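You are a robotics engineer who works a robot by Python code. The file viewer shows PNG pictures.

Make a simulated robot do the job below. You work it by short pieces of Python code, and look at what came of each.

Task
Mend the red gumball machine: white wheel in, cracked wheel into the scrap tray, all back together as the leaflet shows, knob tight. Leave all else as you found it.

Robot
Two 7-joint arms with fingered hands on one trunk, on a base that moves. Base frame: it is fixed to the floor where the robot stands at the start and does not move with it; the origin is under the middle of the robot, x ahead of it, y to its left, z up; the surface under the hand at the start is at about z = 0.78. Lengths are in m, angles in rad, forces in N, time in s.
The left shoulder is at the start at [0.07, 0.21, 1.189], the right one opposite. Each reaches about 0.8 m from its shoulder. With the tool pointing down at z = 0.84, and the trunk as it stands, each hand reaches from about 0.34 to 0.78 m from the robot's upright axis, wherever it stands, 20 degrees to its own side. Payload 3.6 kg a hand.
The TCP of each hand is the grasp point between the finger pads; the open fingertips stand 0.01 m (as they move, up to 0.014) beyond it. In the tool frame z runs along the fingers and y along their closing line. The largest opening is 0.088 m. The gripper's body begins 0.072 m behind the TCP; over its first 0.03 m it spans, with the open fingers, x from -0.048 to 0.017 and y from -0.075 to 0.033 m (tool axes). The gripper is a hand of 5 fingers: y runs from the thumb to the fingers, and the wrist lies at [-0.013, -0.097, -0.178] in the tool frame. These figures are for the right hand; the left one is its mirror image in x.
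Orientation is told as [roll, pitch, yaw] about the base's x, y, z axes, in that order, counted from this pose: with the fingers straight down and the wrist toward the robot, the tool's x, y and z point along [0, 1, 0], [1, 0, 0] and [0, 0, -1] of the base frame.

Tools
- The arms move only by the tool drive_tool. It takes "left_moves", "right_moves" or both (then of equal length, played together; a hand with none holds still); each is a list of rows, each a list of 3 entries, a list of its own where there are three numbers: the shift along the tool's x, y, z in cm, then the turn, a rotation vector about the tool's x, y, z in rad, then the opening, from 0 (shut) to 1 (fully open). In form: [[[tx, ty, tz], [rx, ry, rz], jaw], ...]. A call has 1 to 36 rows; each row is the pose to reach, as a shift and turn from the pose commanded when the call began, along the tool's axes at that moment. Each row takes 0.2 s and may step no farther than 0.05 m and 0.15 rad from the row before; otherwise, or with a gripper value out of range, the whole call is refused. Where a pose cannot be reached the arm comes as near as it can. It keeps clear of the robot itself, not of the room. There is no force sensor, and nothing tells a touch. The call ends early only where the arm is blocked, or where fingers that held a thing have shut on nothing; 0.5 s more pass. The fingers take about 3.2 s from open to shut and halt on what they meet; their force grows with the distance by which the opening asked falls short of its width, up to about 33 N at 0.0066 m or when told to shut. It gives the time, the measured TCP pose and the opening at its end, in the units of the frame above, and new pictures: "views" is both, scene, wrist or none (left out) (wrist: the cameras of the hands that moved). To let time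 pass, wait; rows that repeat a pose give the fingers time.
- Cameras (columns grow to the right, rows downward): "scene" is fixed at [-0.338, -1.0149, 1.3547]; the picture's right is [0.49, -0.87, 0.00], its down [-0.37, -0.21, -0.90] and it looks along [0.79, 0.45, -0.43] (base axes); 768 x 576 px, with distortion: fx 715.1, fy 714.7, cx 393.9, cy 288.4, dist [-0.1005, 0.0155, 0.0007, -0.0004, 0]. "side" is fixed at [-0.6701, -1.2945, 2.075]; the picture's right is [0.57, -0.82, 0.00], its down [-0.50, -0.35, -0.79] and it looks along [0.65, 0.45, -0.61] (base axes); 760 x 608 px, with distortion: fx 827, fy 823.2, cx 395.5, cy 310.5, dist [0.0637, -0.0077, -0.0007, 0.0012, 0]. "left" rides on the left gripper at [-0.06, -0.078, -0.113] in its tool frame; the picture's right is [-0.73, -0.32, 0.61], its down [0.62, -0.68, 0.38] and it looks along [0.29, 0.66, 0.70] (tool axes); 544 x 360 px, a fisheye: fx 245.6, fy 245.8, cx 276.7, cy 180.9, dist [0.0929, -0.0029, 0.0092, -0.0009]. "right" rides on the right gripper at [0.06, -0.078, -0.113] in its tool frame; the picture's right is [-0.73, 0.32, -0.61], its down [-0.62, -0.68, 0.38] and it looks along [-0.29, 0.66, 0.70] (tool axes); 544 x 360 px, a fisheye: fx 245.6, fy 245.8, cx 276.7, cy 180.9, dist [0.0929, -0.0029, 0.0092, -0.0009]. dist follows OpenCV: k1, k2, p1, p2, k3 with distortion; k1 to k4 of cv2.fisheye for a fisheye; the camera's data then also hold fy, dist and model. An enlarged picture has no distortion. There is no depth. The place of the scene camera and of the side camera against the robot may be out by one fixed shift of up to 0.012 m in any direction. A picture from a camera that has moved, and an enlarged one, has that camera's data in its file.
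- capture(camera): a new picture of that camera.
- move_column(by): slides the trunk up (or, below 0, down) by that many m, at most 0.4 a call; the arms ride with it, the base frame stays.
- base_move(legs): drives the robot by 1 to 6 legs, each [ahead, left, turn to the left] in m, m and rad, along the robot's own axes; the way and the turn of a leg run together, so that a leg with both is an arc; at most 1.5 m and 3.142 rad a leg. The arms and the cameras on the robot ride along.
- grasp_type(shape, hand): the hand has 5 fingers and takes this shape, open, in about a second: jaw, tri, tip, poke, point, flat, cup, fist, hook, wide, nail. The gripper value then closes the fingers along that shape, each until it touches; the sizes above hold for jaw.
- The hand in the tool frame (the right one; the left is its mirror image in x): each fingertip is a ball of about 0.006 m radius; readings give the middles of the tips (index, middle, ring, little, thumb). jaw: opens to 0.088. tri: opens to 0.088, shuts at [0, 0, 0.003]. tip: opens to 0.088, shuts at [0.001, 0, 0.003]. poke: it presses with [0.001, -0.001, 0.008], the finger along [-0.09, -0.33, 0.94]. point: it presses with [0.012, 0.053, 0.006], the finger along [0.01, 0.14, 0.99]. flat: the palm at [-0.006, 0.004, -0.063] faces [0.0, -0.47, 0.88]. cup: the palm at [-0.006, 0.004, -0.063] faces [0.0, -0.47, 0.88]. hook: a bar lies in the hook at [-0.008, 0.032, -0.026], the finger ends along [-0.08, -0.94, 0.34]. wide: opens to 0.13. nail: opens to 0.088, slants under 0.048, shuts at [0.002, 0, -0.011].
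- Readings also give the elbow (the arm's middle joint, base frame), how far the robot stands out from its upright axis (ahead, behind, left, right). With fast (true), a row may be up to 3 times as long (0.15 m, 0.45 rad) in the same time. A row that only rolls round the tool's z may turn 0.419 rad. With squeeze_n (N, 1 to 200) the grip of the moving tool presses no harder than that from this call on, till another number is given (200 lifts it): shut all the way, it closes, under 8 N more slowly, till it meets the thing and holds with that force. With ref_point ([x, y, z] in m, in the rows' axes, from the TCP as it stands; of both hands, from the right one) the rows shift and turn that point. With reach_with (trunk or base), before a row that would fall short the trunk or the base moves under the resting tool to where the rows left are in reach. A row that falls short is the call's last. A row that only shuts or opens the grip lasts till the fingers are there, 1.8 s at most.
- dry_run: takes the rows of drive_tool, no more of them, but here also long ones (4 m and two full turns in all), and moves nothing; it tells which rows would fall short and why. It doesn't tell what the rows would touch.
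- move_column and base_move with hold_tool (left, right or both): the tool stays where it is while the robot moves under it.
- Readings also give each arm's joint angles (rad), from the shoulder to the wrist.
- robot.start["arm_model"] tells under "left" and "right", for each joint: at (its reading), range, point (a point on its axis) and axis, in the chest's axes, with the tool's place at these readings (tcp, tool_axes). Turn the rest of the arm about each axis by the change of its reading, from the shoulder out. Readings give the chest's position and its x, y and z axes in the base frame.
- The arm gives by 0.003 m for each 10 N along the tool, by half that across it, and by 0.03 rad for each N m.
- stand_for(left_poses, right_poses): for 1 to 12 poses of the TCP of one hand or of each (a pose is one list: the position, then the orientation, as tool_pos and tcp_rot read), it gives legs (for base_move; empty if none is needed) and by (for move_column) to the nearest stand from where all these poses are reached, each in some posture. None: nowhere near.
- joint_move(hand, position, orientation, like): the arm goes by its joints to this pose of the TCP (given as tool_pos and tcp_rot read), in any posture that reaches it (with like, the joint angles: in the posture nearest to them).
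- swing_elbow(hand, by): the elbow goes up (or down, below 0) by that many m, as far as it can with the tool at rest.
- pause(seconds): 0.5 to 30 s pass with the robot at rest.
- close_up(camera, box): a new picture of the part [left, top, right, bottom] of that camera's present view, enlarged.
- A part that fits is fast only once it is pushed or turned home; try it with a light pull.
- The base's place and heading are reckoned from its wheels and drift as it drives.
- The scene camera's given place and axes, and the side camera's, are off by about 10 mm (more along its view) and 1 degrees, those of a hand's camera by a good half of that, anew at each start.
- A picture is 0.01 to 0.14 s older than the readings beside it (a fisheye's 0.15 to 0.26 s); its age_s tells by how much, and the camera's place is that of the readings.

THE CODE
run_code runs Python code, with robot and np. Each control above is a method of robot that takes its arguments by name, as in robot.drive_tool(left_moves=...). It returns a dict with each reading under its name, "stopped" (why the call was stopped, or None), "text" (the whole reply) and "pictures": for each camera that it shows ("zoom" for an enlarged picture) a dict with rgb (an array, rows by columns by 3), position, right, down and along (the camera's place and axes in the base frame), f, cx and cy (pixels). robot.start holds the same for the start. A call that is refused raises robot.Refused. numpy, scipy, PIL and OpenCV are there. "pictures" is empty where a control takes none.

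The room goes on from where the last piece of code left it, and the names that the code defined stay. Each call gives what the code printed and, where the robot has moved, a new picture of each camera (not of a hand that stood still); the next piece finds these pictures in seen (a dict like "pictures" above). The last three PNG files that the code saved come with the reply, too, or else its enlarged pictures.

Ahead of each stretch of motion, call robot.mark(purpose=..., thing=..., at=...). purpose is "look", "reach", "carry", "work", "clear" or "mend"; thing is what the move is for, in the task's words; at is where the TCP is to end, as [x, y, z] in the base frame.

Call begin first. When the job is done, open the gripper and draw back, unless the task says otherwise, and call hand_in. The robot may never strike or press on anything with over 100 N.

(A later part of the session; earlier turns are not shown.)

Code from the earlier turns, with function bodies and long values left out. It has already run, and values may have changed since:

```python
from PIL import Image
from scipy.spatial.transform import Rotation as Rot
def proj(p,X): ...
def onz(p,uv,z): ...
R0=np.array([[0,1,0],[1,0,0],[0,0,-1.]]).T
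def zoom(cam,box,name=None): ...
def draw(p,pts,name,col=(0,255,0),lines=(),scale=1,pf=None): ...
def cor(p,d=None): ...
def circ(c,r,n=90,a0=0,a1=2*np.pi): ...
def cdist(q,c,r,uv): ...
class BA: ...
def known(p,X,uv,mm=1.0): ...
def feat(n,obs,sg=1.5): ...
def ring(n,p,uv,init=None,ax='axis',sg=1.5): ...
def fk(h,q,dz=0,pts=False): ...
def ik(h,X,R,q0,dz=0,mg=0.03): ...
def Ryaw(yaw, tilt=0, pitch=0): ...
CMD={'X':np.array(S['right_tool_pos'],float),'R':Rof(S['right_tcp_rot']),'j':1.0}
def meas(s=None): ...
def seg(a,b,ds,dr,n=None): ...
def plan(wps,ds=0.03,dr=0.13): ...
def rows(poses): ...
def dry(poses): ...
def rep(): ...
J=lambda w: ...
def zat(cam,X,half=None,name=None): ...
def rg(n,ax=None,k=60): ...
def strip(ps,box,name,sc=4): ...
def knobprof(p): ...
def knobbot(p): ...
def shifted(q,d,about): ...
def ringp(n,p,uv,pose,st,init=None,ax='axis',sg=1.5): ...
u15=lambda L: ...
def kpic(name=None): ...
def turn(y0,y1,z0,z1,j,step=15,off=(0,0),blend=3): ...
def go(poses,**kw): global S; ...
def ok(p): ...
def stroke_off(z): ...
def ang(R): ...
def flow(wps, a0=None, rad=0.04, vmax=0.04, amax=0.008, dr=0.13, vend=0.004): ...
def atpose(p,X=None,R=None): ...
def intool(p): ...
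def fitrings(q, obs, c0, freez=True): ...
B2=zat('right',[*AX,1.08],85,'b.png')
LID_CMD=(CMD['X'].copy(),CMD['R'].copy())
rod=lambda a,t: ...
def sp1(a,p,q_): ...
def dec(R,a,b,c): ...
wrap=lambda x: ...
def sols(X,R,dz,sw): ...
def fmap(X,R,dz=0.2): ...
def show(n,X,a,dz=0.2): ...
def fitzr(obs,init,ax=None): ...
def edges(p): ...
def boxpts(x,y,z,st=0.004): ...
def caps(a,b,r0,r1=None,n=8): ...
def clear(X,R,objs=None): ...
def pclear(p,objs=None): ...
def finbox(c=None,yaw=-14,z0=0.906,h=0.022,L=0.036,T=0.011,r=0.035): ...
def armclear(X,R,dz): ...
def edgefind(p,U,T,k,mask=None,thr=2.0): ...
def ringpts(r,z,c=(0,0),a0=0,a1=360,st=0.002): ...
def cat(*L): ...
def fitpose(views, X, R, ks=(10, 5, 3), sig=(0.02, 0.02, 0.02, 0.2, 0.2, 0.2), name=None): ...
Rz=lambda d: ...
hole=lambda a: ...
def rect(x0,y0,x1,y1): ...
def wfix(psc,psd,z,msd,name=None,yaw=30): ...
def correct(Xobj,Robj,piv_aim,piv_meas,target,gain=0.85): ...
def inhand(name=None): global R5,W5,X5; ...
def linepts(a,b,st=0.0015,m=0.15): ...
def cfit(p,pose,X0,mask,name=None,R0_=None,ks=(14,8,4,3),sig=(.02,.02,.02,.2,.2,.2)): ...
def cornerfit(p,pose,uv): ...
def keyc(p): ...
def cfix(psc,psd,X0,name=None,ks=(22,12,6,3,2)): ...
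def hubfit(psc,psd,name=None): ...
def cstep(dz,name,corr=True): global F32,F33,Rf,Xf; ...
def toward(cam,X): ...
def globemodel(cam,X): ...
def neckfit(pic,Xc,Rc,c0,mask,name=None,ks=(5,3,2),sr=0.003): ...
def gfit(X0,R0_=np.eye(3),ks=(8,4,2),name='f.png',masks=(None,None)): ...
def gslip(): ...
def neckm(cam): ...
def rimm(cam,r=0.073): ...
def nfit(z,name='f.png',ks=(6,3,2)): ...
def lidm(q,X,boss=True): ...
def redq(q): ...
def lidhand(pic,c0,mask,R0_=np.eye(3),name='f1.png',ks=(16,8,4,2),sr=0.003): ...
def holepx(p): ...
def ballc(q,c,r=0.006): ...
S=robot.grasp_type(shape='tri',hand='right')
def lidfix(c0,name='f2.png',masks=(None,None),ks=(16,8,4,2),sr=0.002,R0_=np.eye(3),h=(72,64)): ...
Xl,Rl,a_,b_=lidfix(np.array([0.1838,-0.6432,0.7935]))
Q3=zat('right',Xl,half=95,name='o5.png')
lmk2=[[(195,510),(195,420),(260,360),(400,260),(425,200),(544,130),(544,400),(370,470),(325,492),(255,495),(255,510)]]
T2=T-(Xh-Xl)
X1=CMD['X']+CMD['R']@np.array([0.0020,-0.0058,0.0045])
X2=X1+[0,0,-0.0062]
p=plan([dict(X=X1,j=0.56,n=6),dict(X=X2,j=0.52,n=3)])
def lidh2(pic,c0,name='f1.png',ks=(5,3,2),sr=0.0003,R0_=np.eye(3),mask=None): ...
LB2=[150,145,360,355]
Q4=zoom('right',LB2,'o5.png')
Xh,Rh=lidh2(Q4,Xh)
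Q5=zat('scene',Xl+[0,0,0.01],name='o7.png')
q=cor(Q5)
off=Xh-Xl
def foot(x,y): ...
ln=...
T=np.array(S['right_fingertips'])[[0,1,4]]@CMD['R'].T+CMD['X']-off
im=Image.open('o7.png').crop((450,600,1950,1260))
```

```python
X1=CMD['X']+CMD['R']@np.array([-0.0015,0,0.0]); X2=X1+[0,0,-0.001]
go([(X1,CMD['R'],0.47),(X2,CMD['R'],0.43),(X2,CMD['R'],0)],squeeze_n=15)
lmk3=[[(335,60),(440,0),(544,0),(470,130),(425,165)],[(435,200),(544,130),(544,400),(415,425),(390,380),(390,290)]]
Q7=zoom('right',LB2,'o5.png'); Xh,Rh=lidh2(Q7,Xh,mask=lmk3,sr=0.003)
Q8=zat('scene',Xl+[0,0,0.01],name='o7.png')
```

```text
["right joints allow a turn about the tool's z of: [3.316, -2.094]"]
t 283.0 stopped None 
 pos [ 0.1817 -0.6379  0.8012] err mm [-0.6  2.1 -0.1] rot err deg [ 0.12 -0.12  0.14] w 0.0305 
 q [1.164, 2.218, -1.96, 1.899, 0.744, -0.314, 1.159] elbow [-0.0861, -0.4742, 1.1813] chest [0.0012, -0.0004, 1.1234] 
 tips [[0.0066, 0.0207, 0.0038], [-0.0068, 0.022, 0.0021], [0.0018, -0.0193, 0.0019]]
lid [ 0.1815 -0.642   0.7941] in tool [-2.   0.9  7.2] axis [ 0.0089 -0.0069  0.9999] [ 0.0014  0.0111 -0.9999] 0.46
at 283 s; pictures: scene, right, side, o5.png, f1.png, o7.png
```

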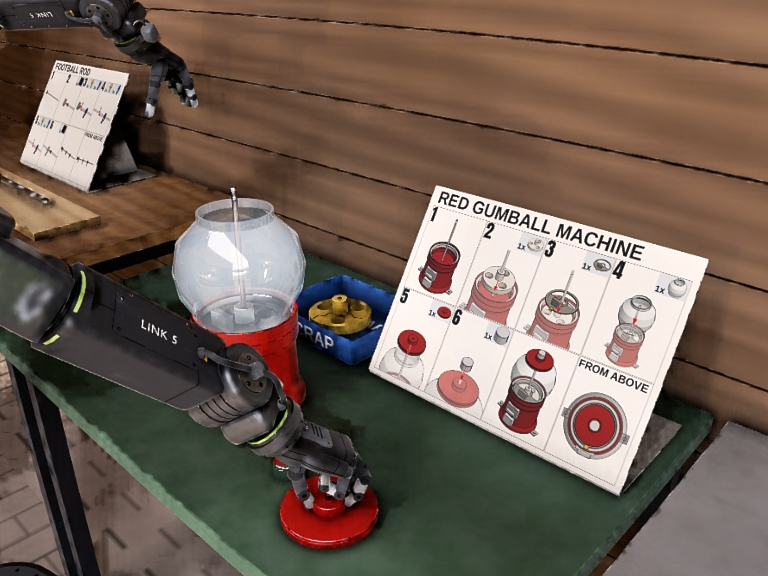

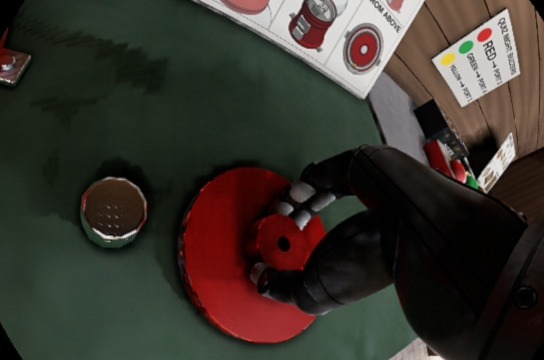

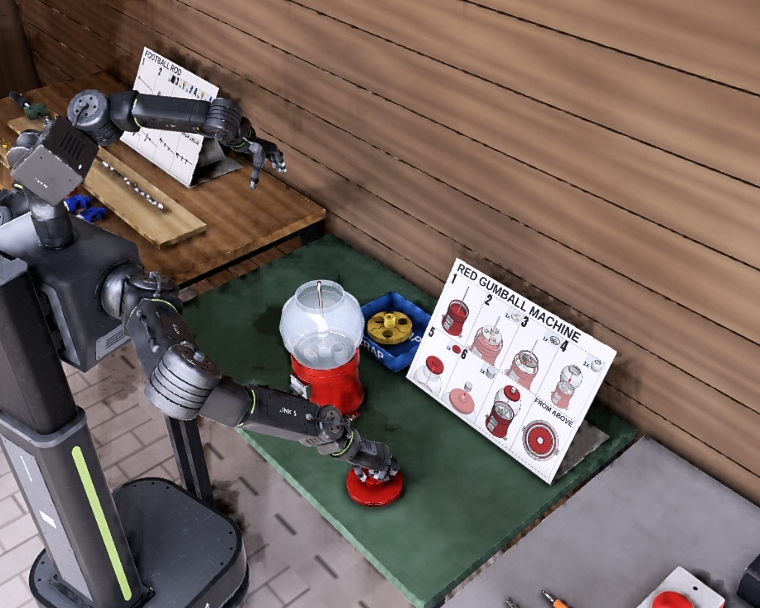

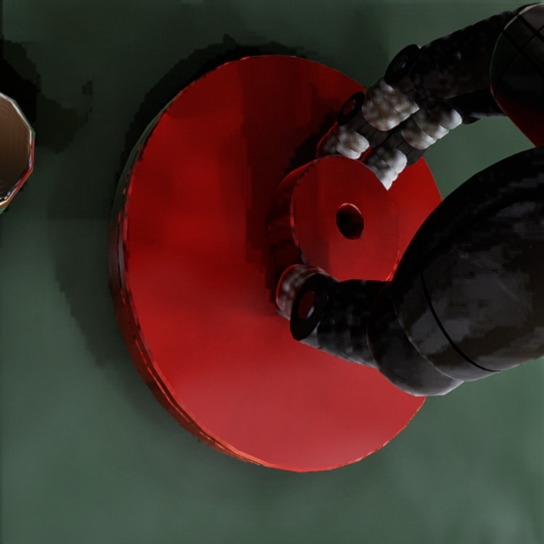

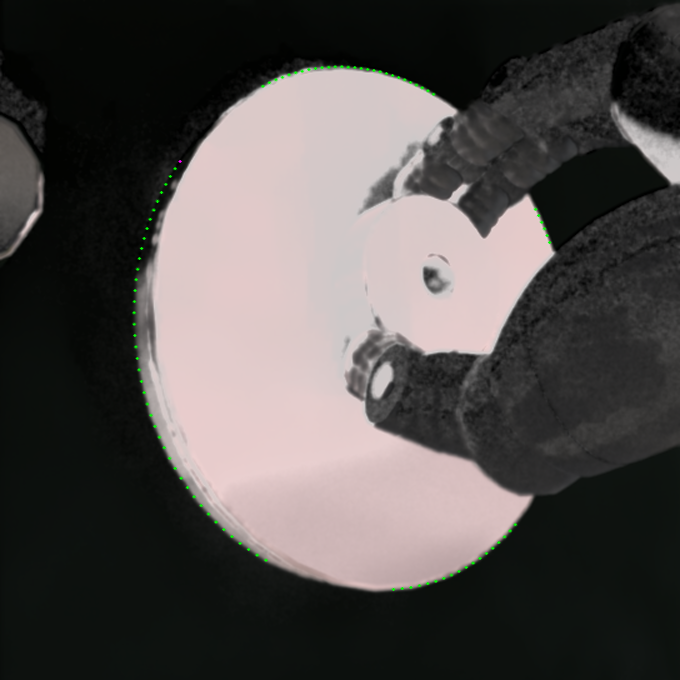

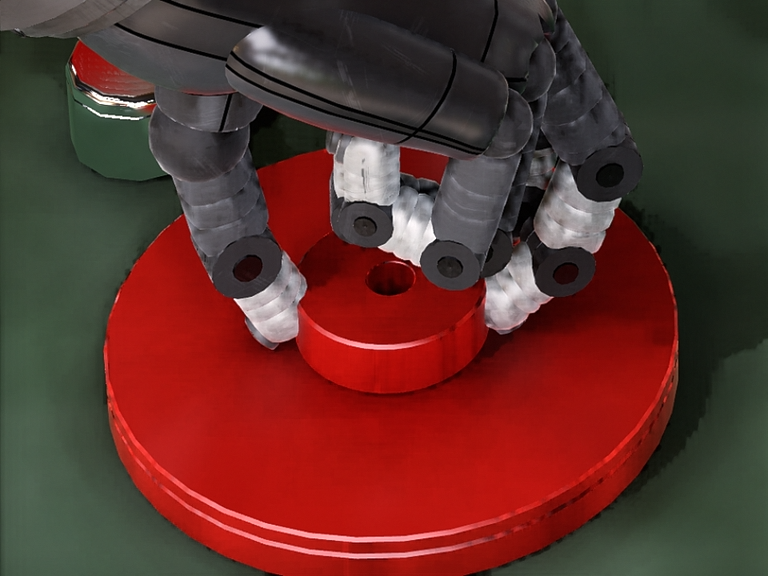

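```python
sv_=dict(CMD); CMD['X'],CMD['R']=LID_CMD[0],LID_CMD[1]
print('earlier grip:'); lidhand(B2,np.array([0.3285,-0.4065,1.068]),None,ks=(10,5,3,2),sr=0.002,name='f3.png'); CMD.update(sv_)
robot.mark(purpose='carry',thing='lid',at=[0.328,-0.404,1.078])
go(plan([dict(X=CMD['X']+[0,0,0.003],n=1),dict(X=CMD['X']+[0,0,0.012],n=2)]),squeeze_n=15)
def lidin(name=None,ks=(8,4,2)):
    global LT,LR
    p_=zoom('right',LB2); X_,R_=lidhand(p_,CMD['X']+CMD['R']@LT,lmk3,R0_=CMD['R']@LR@Ryaw(ang(CMD['R'])[0]).T,ks=ks,sr=0.03,name=name)
    LT=CMD['R'].T@(X_-CMD['X']); n=CMD['R'].T@R_[:,2]; LR=Rot.from_rotvec(np.cross([0,0,-1.],n)).as_matrix(); return p_
LT=np.array([-0.002,0.0009,0.0078]); LR=np.eye(3)
Q9=lidin()
S=robot.pause(seconds=1.5); rep()
Q10=lidin('f1.png'); strip([Q7,Q9,Q10],[0,0,544,544],'o5.png',1)
Q11=zat('scene',Xl+[0,0,0.015],name='o7.png')
```

```text
earlier grip:
lid [ 0.3293 -0.408   1.0697] in tool [ 0.7 -0.7  8.9] axis [ 0.0042 -0.0002  1.    ] [-0.001   0.0041 -1.    ] 0.42
["right joints allow a turn about the tool's z of: [3.316, -2.094]"]
t 284.2 stopped None 
 pos [ 0.1816 -0.6378  0.81  ] err mm [-0.7  2.2 -3.3] rot err deg [0.16 0.   0.14] w 0.0306 
 q [1.121, 2.234, -1.92, 1.918, 0.771, -0.312, 1.148] elbow [-0.0889, -0.4698, 1.1863] chest [0.0011, -0.0023, 1.1228] 
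 tips [[0.0083, 0.0213, 0.0034], [-0.0077, 0.0235, 0.0035], [0.0001, -0.0209, 0.0013]]
lid [ 0.1814 -0.6422  0.8055] in tool [-2.1  0.9  7.8] axis [ 0.0006 -0.0148  0.9999] [-0.01    0.0109 -0.9999] 0.47
t 285.7 stopped None 
 pos [ 0.1817 -0.6375  0.8105] err mm [-0.6  2.5 -2.8] rot err deg [0.16 0.   0.14] w 0.0295 
 q [1.121, 2.234, -1.918, 1.92, 0.771, -0.314, 1.148] elbow [-0.0858, -0.4691, 1.189] chest [0.001, -0.0021, 1.1228] 
 tips [[0.0083, 0.0213, 0.0034], [-0.0077, 0.0235, 0.0035], [-0.0009, -0.0192, 0.0023]]
lid [ 0.1815 -0.6422  0.8055] in tool [-2.   1.   7.8] axis [ 0.0051 -0.0154  0.9999] [-0.0073  0.0145 -0.9999] 0.39
at 286 s; pictures: scene, right, side, f1.png, o5.png, o7.png
```

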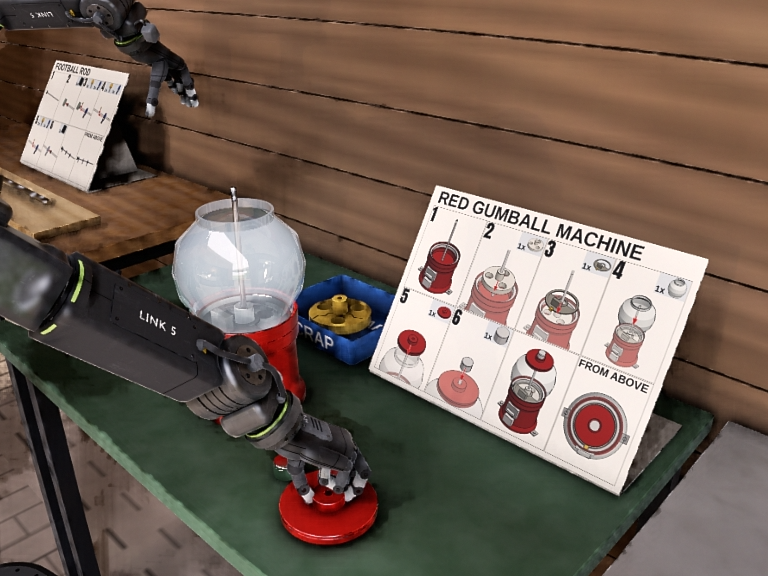

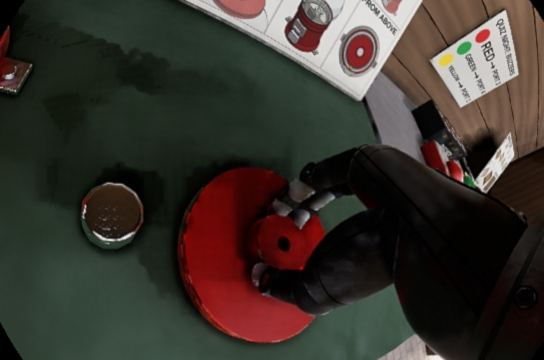

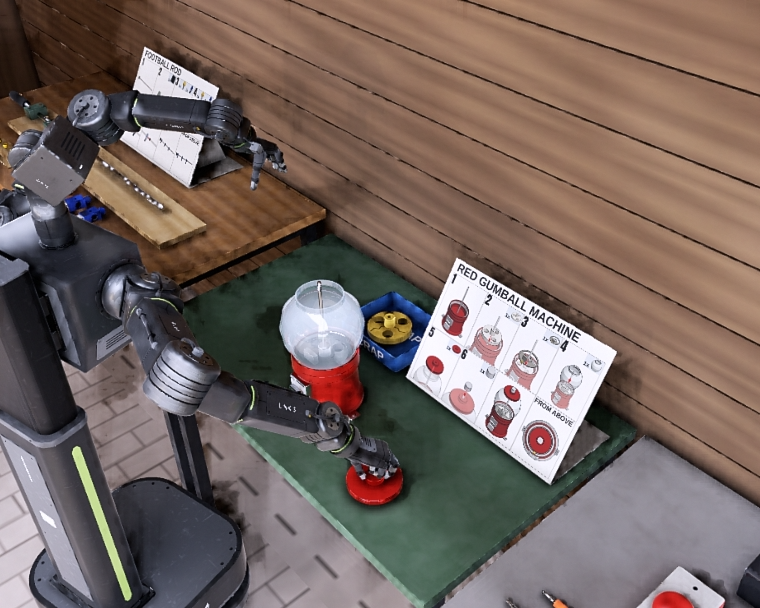

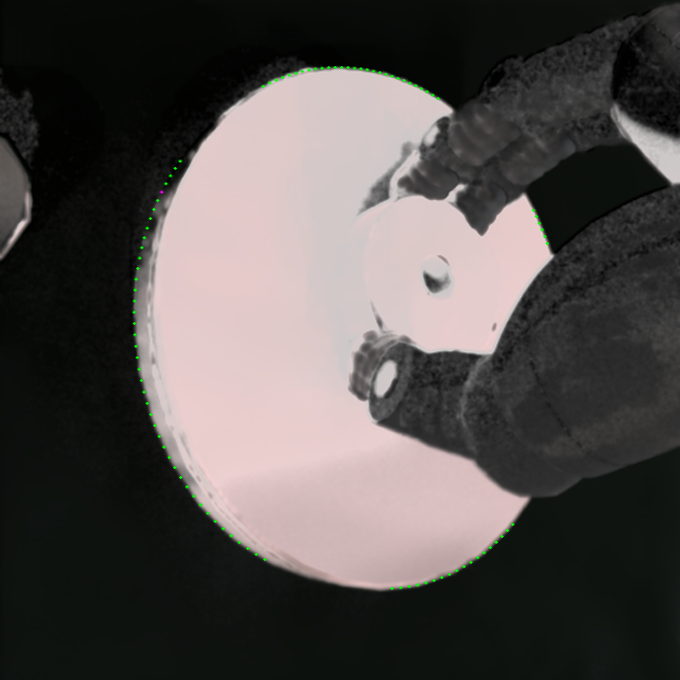

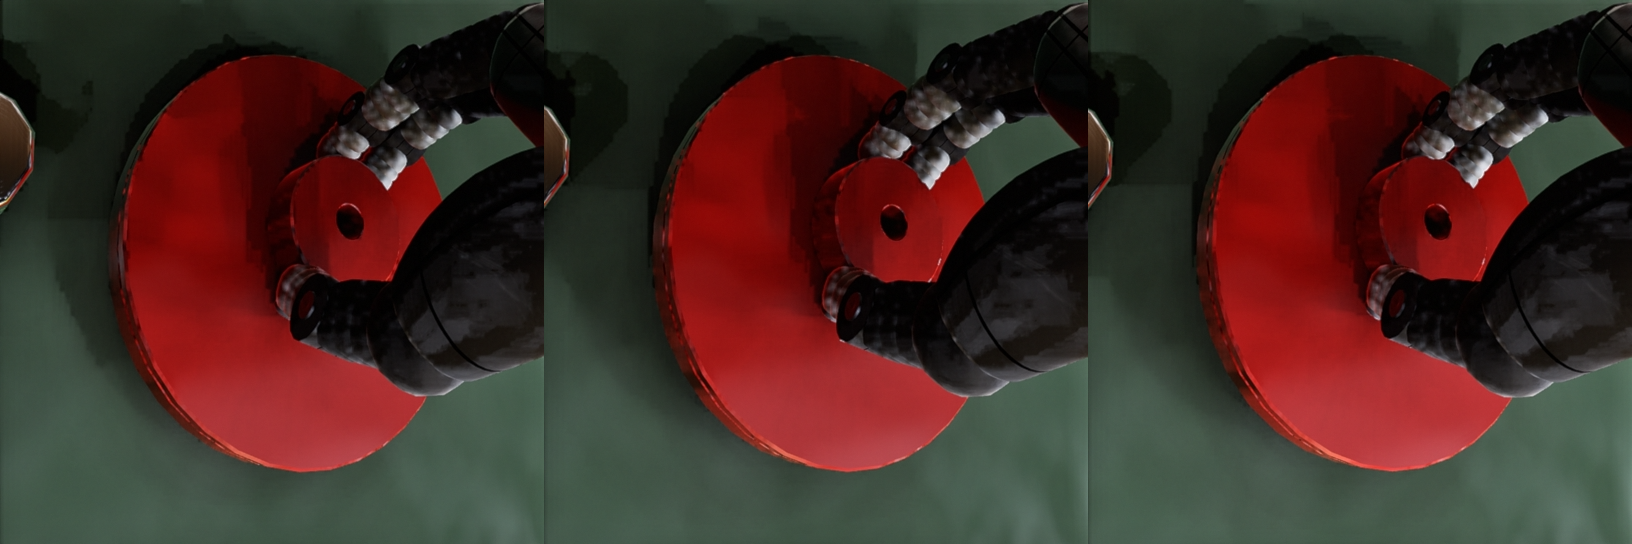

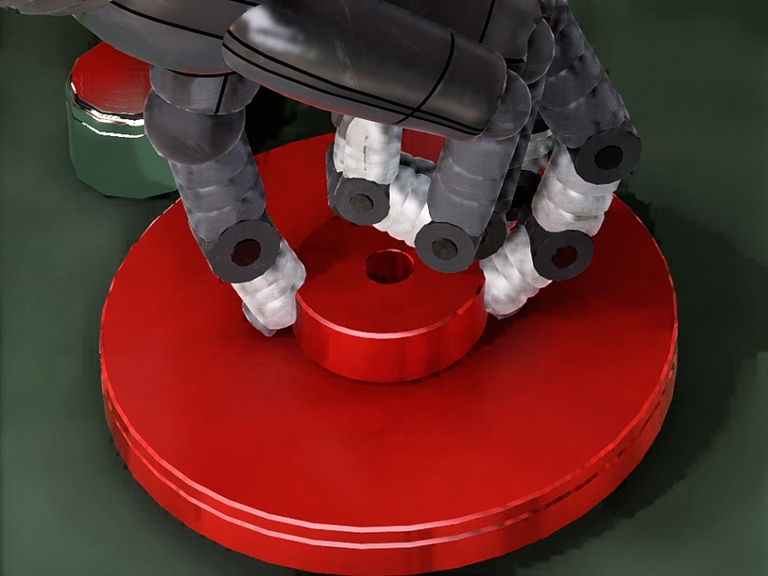

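```python
S=robot.move_column(by=0.27); CMD['X']=CMD['X']+[0,0,0.27]; rep()
Q12=lidin('f1.png'); strip([Q7,Q10,Q12],[0,0,544,544],'o5.png',1)
```

```text
t 289.5 stopped None 
 pos [ 0.1814 -0.6384  1.0806] err mm [-0.9  1.6 -2.7] rot err deg [0.16 0.   0.14] w 0.0288 
 q [1.124, 2.236, -1.92, 1.92, 0.775, -0.316, 1.143] elbow [-0.0846, -0.4721, 1.4569] chest [0.0012, -0.0046, 1.393] 
 tips [[0.0071, 0.0211, 0.0033], [-0.0081, 0.0213, 0.0031], [-0.0009, -0.0192, 0.0023]]
lid [ 0.1804 -0.6431  1.0742] in tool [-3.5  0.9  9.1] axis [-0.0184 -0.0018  0.9998] [-0.0143 -0.0118 -0.9998] 0.28
at 290 s; pictures: scene, right, left, side, f1.png, o5.png
```

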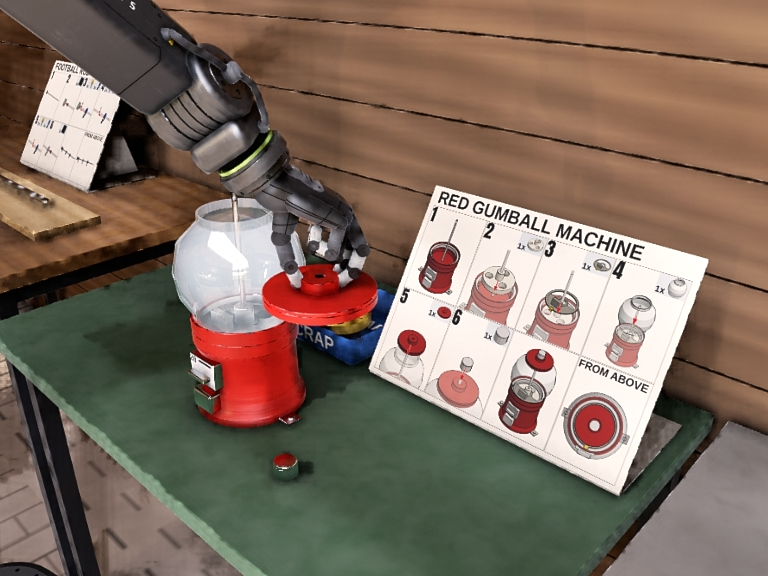

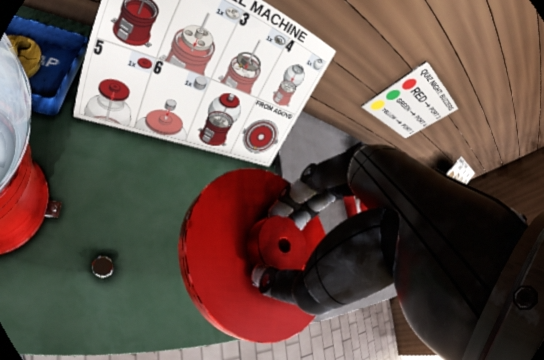

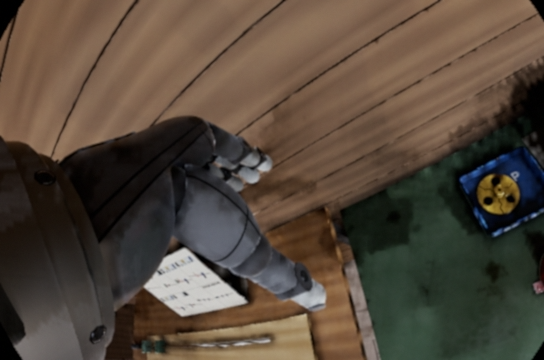

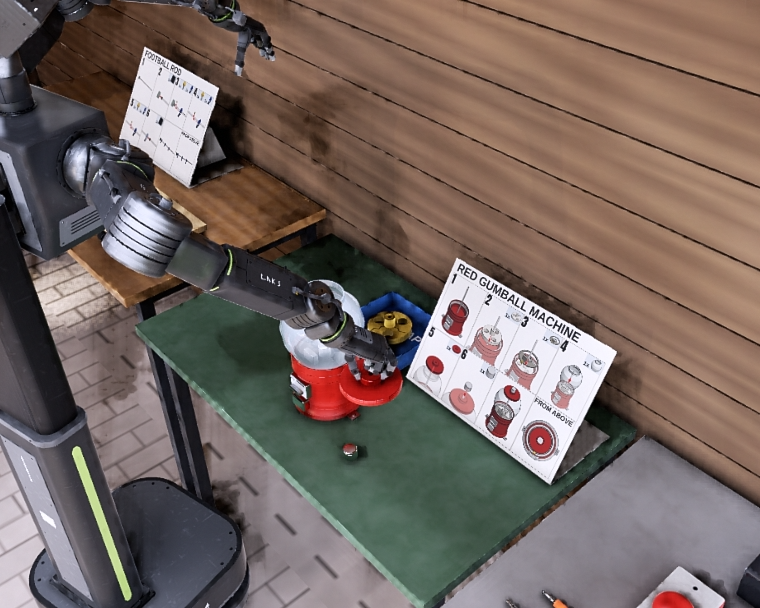

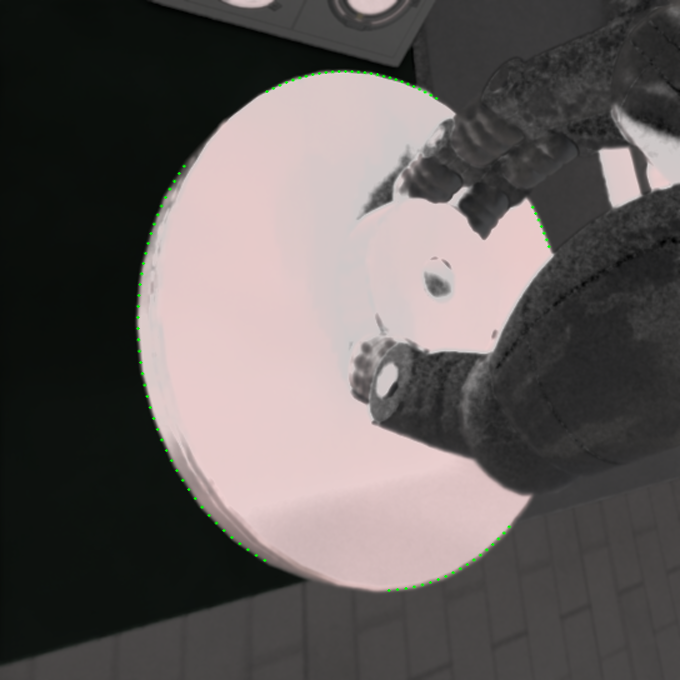

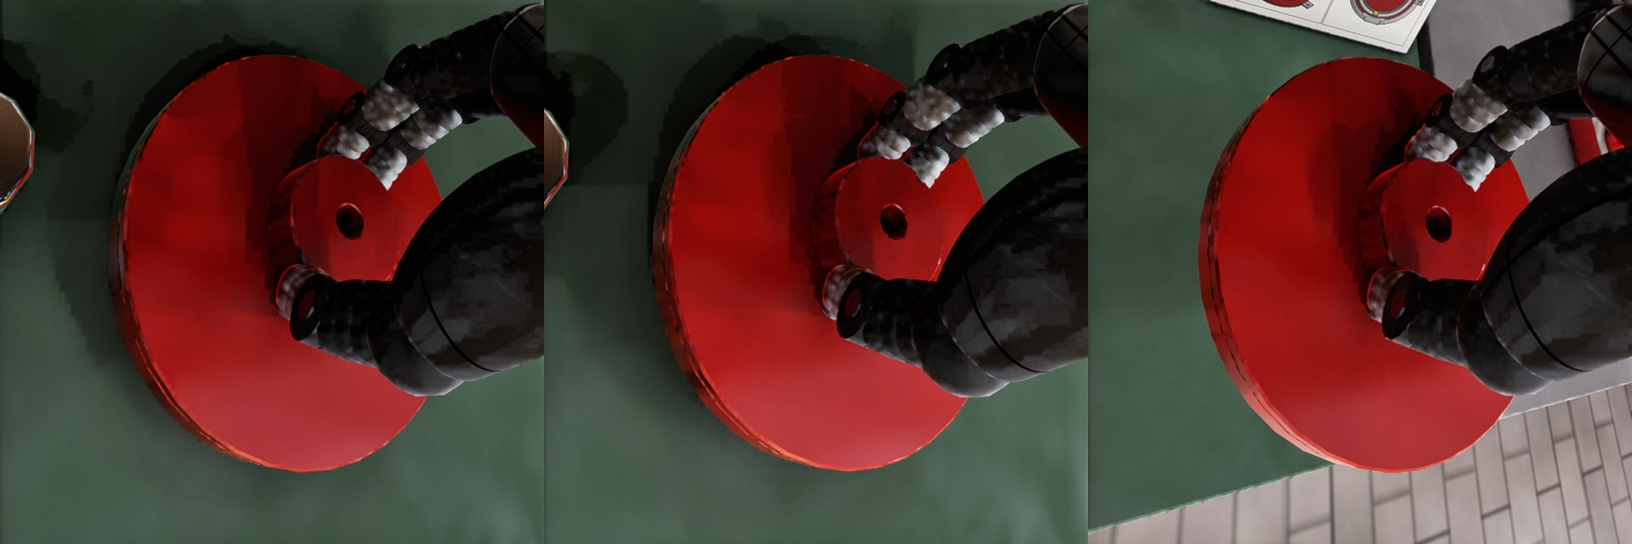

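```python
Q13=zat('scene',CMD['X']+[0,0,-0.005],name='o7.png')
strip([Q7,Q10,Q12],[255,115,425,345],'o5.png',3)
def topfit(pic):
    q=redq(atpose(pic,np.zeros(3),R0)); 
    M=cat(ringpts(0.0552,0),ringpts(0.005,0.0115,st=0.0005))
    X_,R_,e=fitpose([(q,M,lmk3,1)],R0@np.array([-0.002,0.0009,0.0078]),np.eye(3),ks=(4,3,2),sig=(.02,.02,.02,.03,.03,.001),name='f1.png'); return np.round(R0.T@X_*1000,1),np.round(R0.T@R_[:,2],3),e
for pic in (Q7,Q9,Q10,Q12): print(topfit(pic))
```

```text
(array([-1.3,  0. ,  6.2]), array([-0.003,  0.007, -1.   ]), 0.6)
(array([-1.5,  0.1,  6.9]), array([-0.013,  0.008, -1.   ]), 0.71)
(array([-1.3,  0.2,  6.7]), array([-0.012,  0.013, -1.   ]), 0.67)
(array([-2.6,  0.4,  8.1]), array([-0.003, -0.001, -1.   ]), 0.44)
at 290 s; pictures: o7.png, o5.png, f1.png
```

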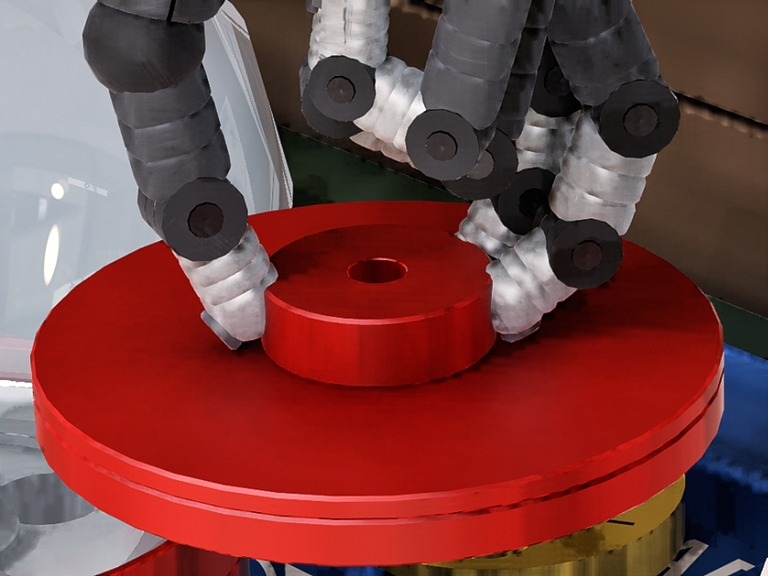

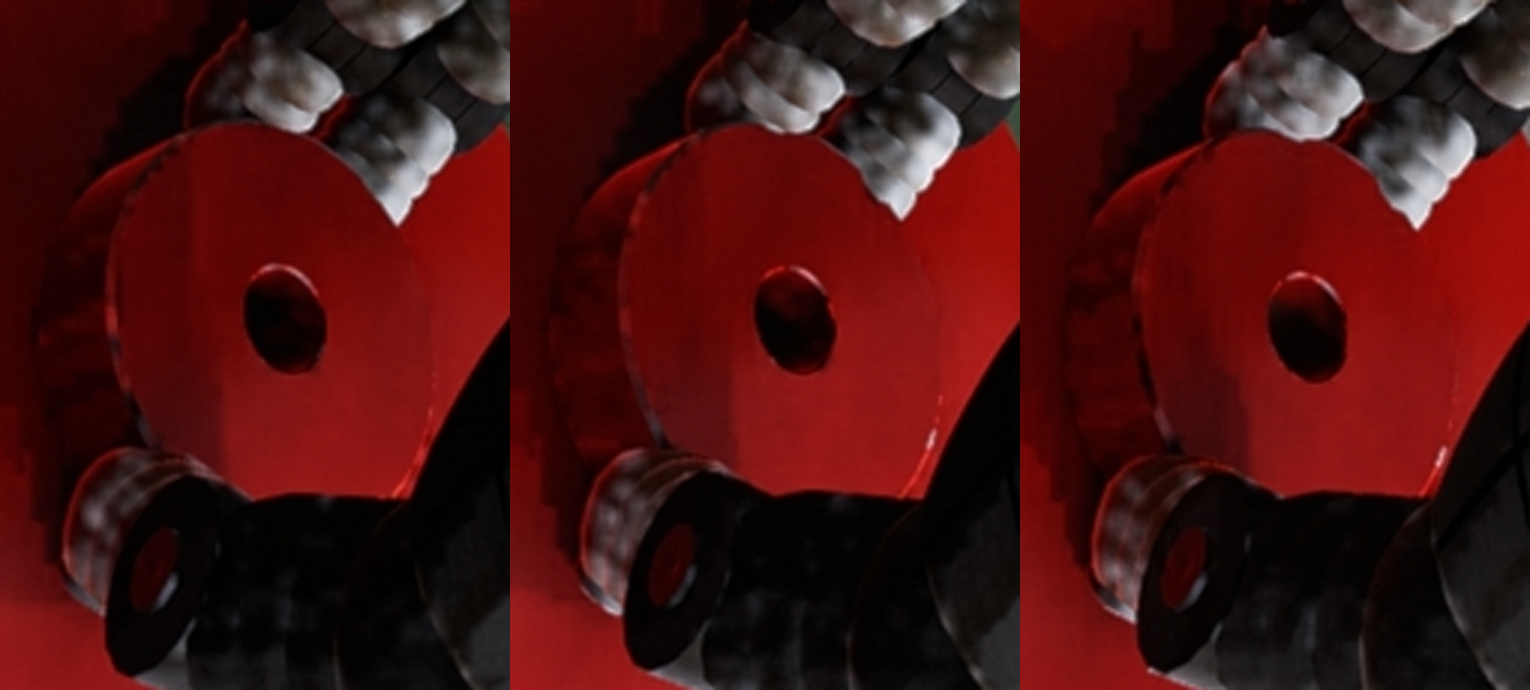

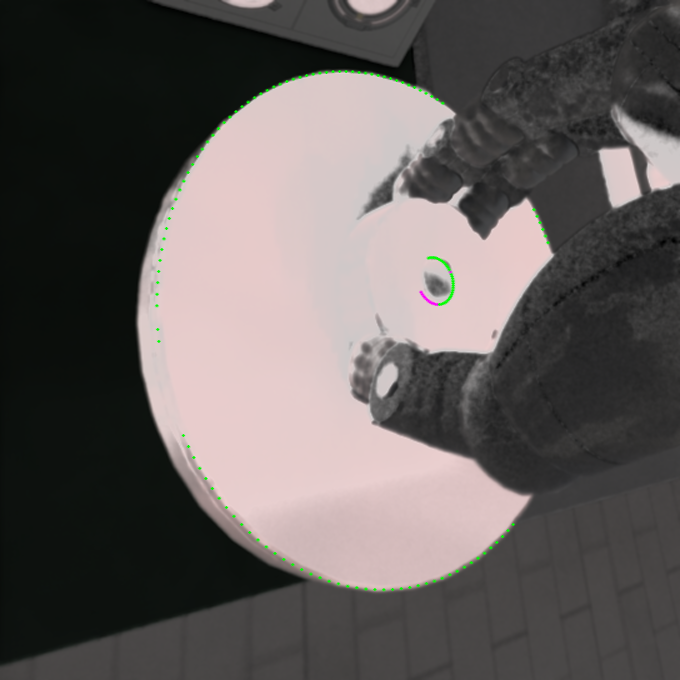

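```python
Xf,Rf,a_,b_=lidfix(CMD['X']+CMD['R']@LT+[-0.003,0.001,-0.001],sr=0.05,ks=(12,6,3,2),h=(75,64))
print('fixed in tool',np.round(CMD['R'].T@(Xf-CMD['X'])*1000,1),CMD['R'].T@Rf[:,2])
XT=np.array([0.3260,-0.4044,1.1145])
p=flow([dict(X=[0.235,-0.555,1.138],a=(-30,0,0),r=0.05),dict(X=[XT[0],XT[1],1.138],a=(0,0,0),r=0.011),dict(X=XT)],a0=(-45,0,0),vmax=0.028,amax=0.007)
print(len(p),ok(p)); print(np.round([q[0] for q in p],3))
```

```text
lid fixed [ 0.1782 -0.6411  1.0706] [-0.0129 -0.0131  0.9998] 0.76
fixed in tool [-3.6 -2.1 12.7] [-0.0184  0.0002 -0.9998]
16 True
[[ 0.186 -0.633  1.088]
 [ 0.194 -0.621  1.095]
 [ 0.204 -0.605  1.106]
 [ 0.217 -0.585  1.119]
 [ 0.23  -0.563  1.129]
 [ 0.244 -0.54   1.135]
 [ 0.258 -0.517  1.138]
 [ 0.272 -0.494  1.138]
 [ 0.286 -0.471  1.138]
 [ 0.3   -0.448  1.138]
 [ 0.311 -0.43   1.138]
 [ 0.318 -0.417  1.138]
 [ 0.323 -0.409  1.137]
 [ 0.326 -0.405  1.131]
 [ 0.326 -0.404  1.122]
 [ 0.326 -0.404  1.114]]
at 290 s; pictures: scene, side, f2.png
```

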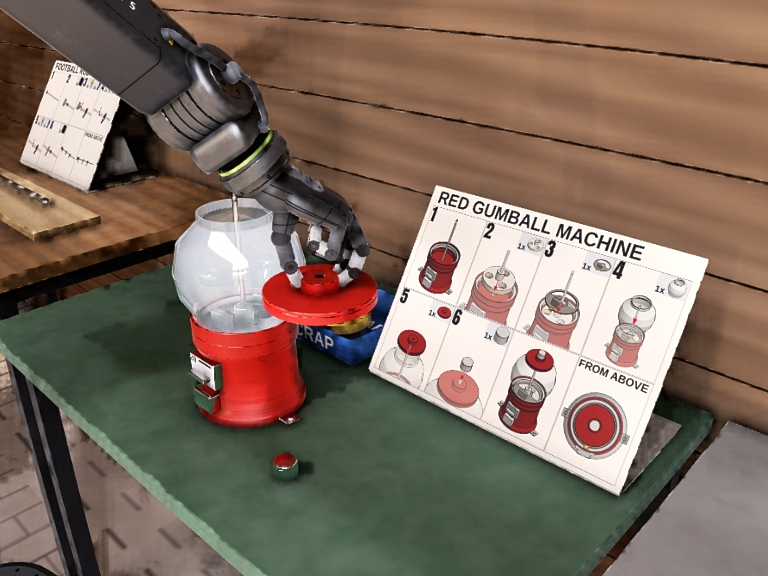

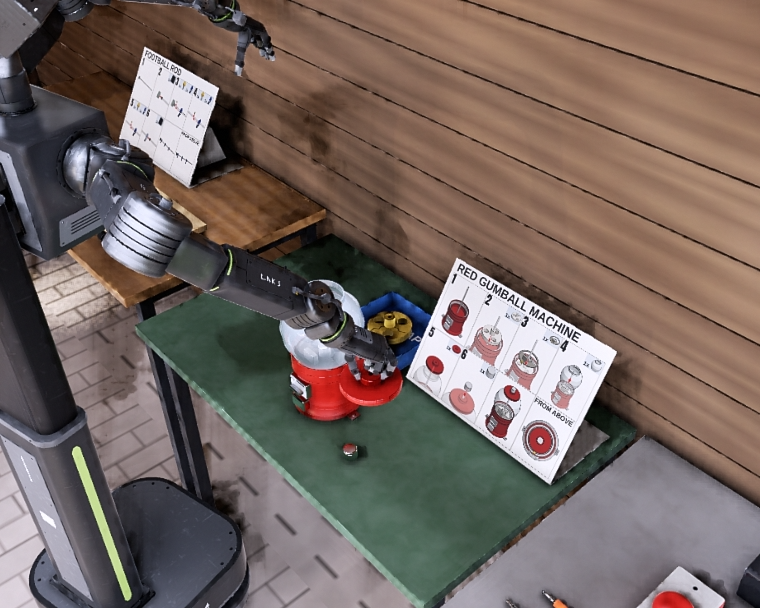

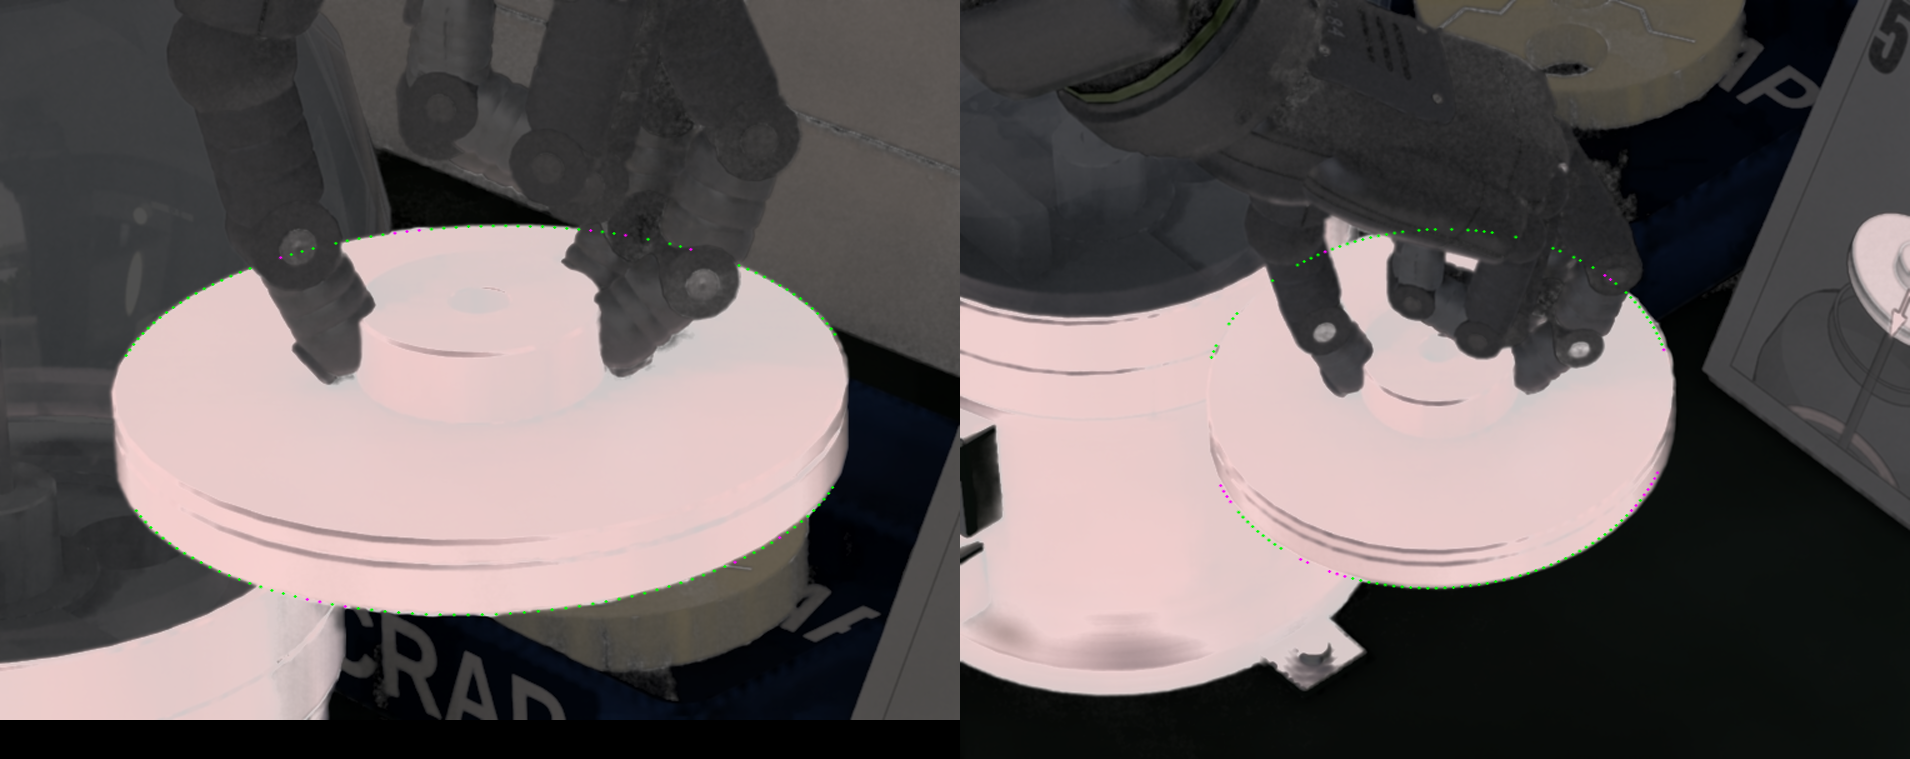

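```python
XT=np.array([0.3260,-0.4044,1.116])
p=flow([dict(X=[0.235,-0.555,1.138],a=(-30,0,0),r=0.05),dict(X=[XT[0],XT[1],1.138],a=(0,-0.6,0),r=0.011),dict(X=XT)],a0=(-45,0,0),vmax=0.028,amax=0.007)
go(p,squeeze_n=15)
Q14=lidin('f1.png')
Xf,Rf,a_,b_=lidfix(np.array([0.328,-0.406,1.106]),sr=0.05,ks=(16,8,4,2),h=(64,64))
Image.fromarray(np.asarray(a_['rgb']).astype('uint8')).save('o7.png')
```

```text
["right joints allow a turn about the tool's z of: [0.873, -0.175]"]
t 293.2 stopped None 
 pos [ 0.3241 -0.4023  1.1109] err mm [-1.9  2.1 -5.1] rot err deg [ 0.08 -0.11 -0.23] w 0.0283 
 q [0.904, 1.967, -1.508, 2.395, 0.665, -0.527, 0.995] elbow [-0.0026, -0.5032, 1.4518] chest [0.0024, -0.0015, 1.3935] 
 tips [[0.006, 0.0205, 0.0035], [-0.0067, 0.022, 0.0024], [-0.0009, -0.0192, 0.0023]]
lid [ 0.3268 -0.4077  1.1075] in tool [-3.3  0.8  8.5] axis [-0.0007  0.029   0.9996] [ 0.0185 -0.0007 -0.9998] 0.27
lid fixed [ 0.3264 -0.4042  1.1022] [0.0018 0.0271 0.9996] 0.45
at 293 s; pictures: scene, right, side, f1.png, f2.png, o7.png
```

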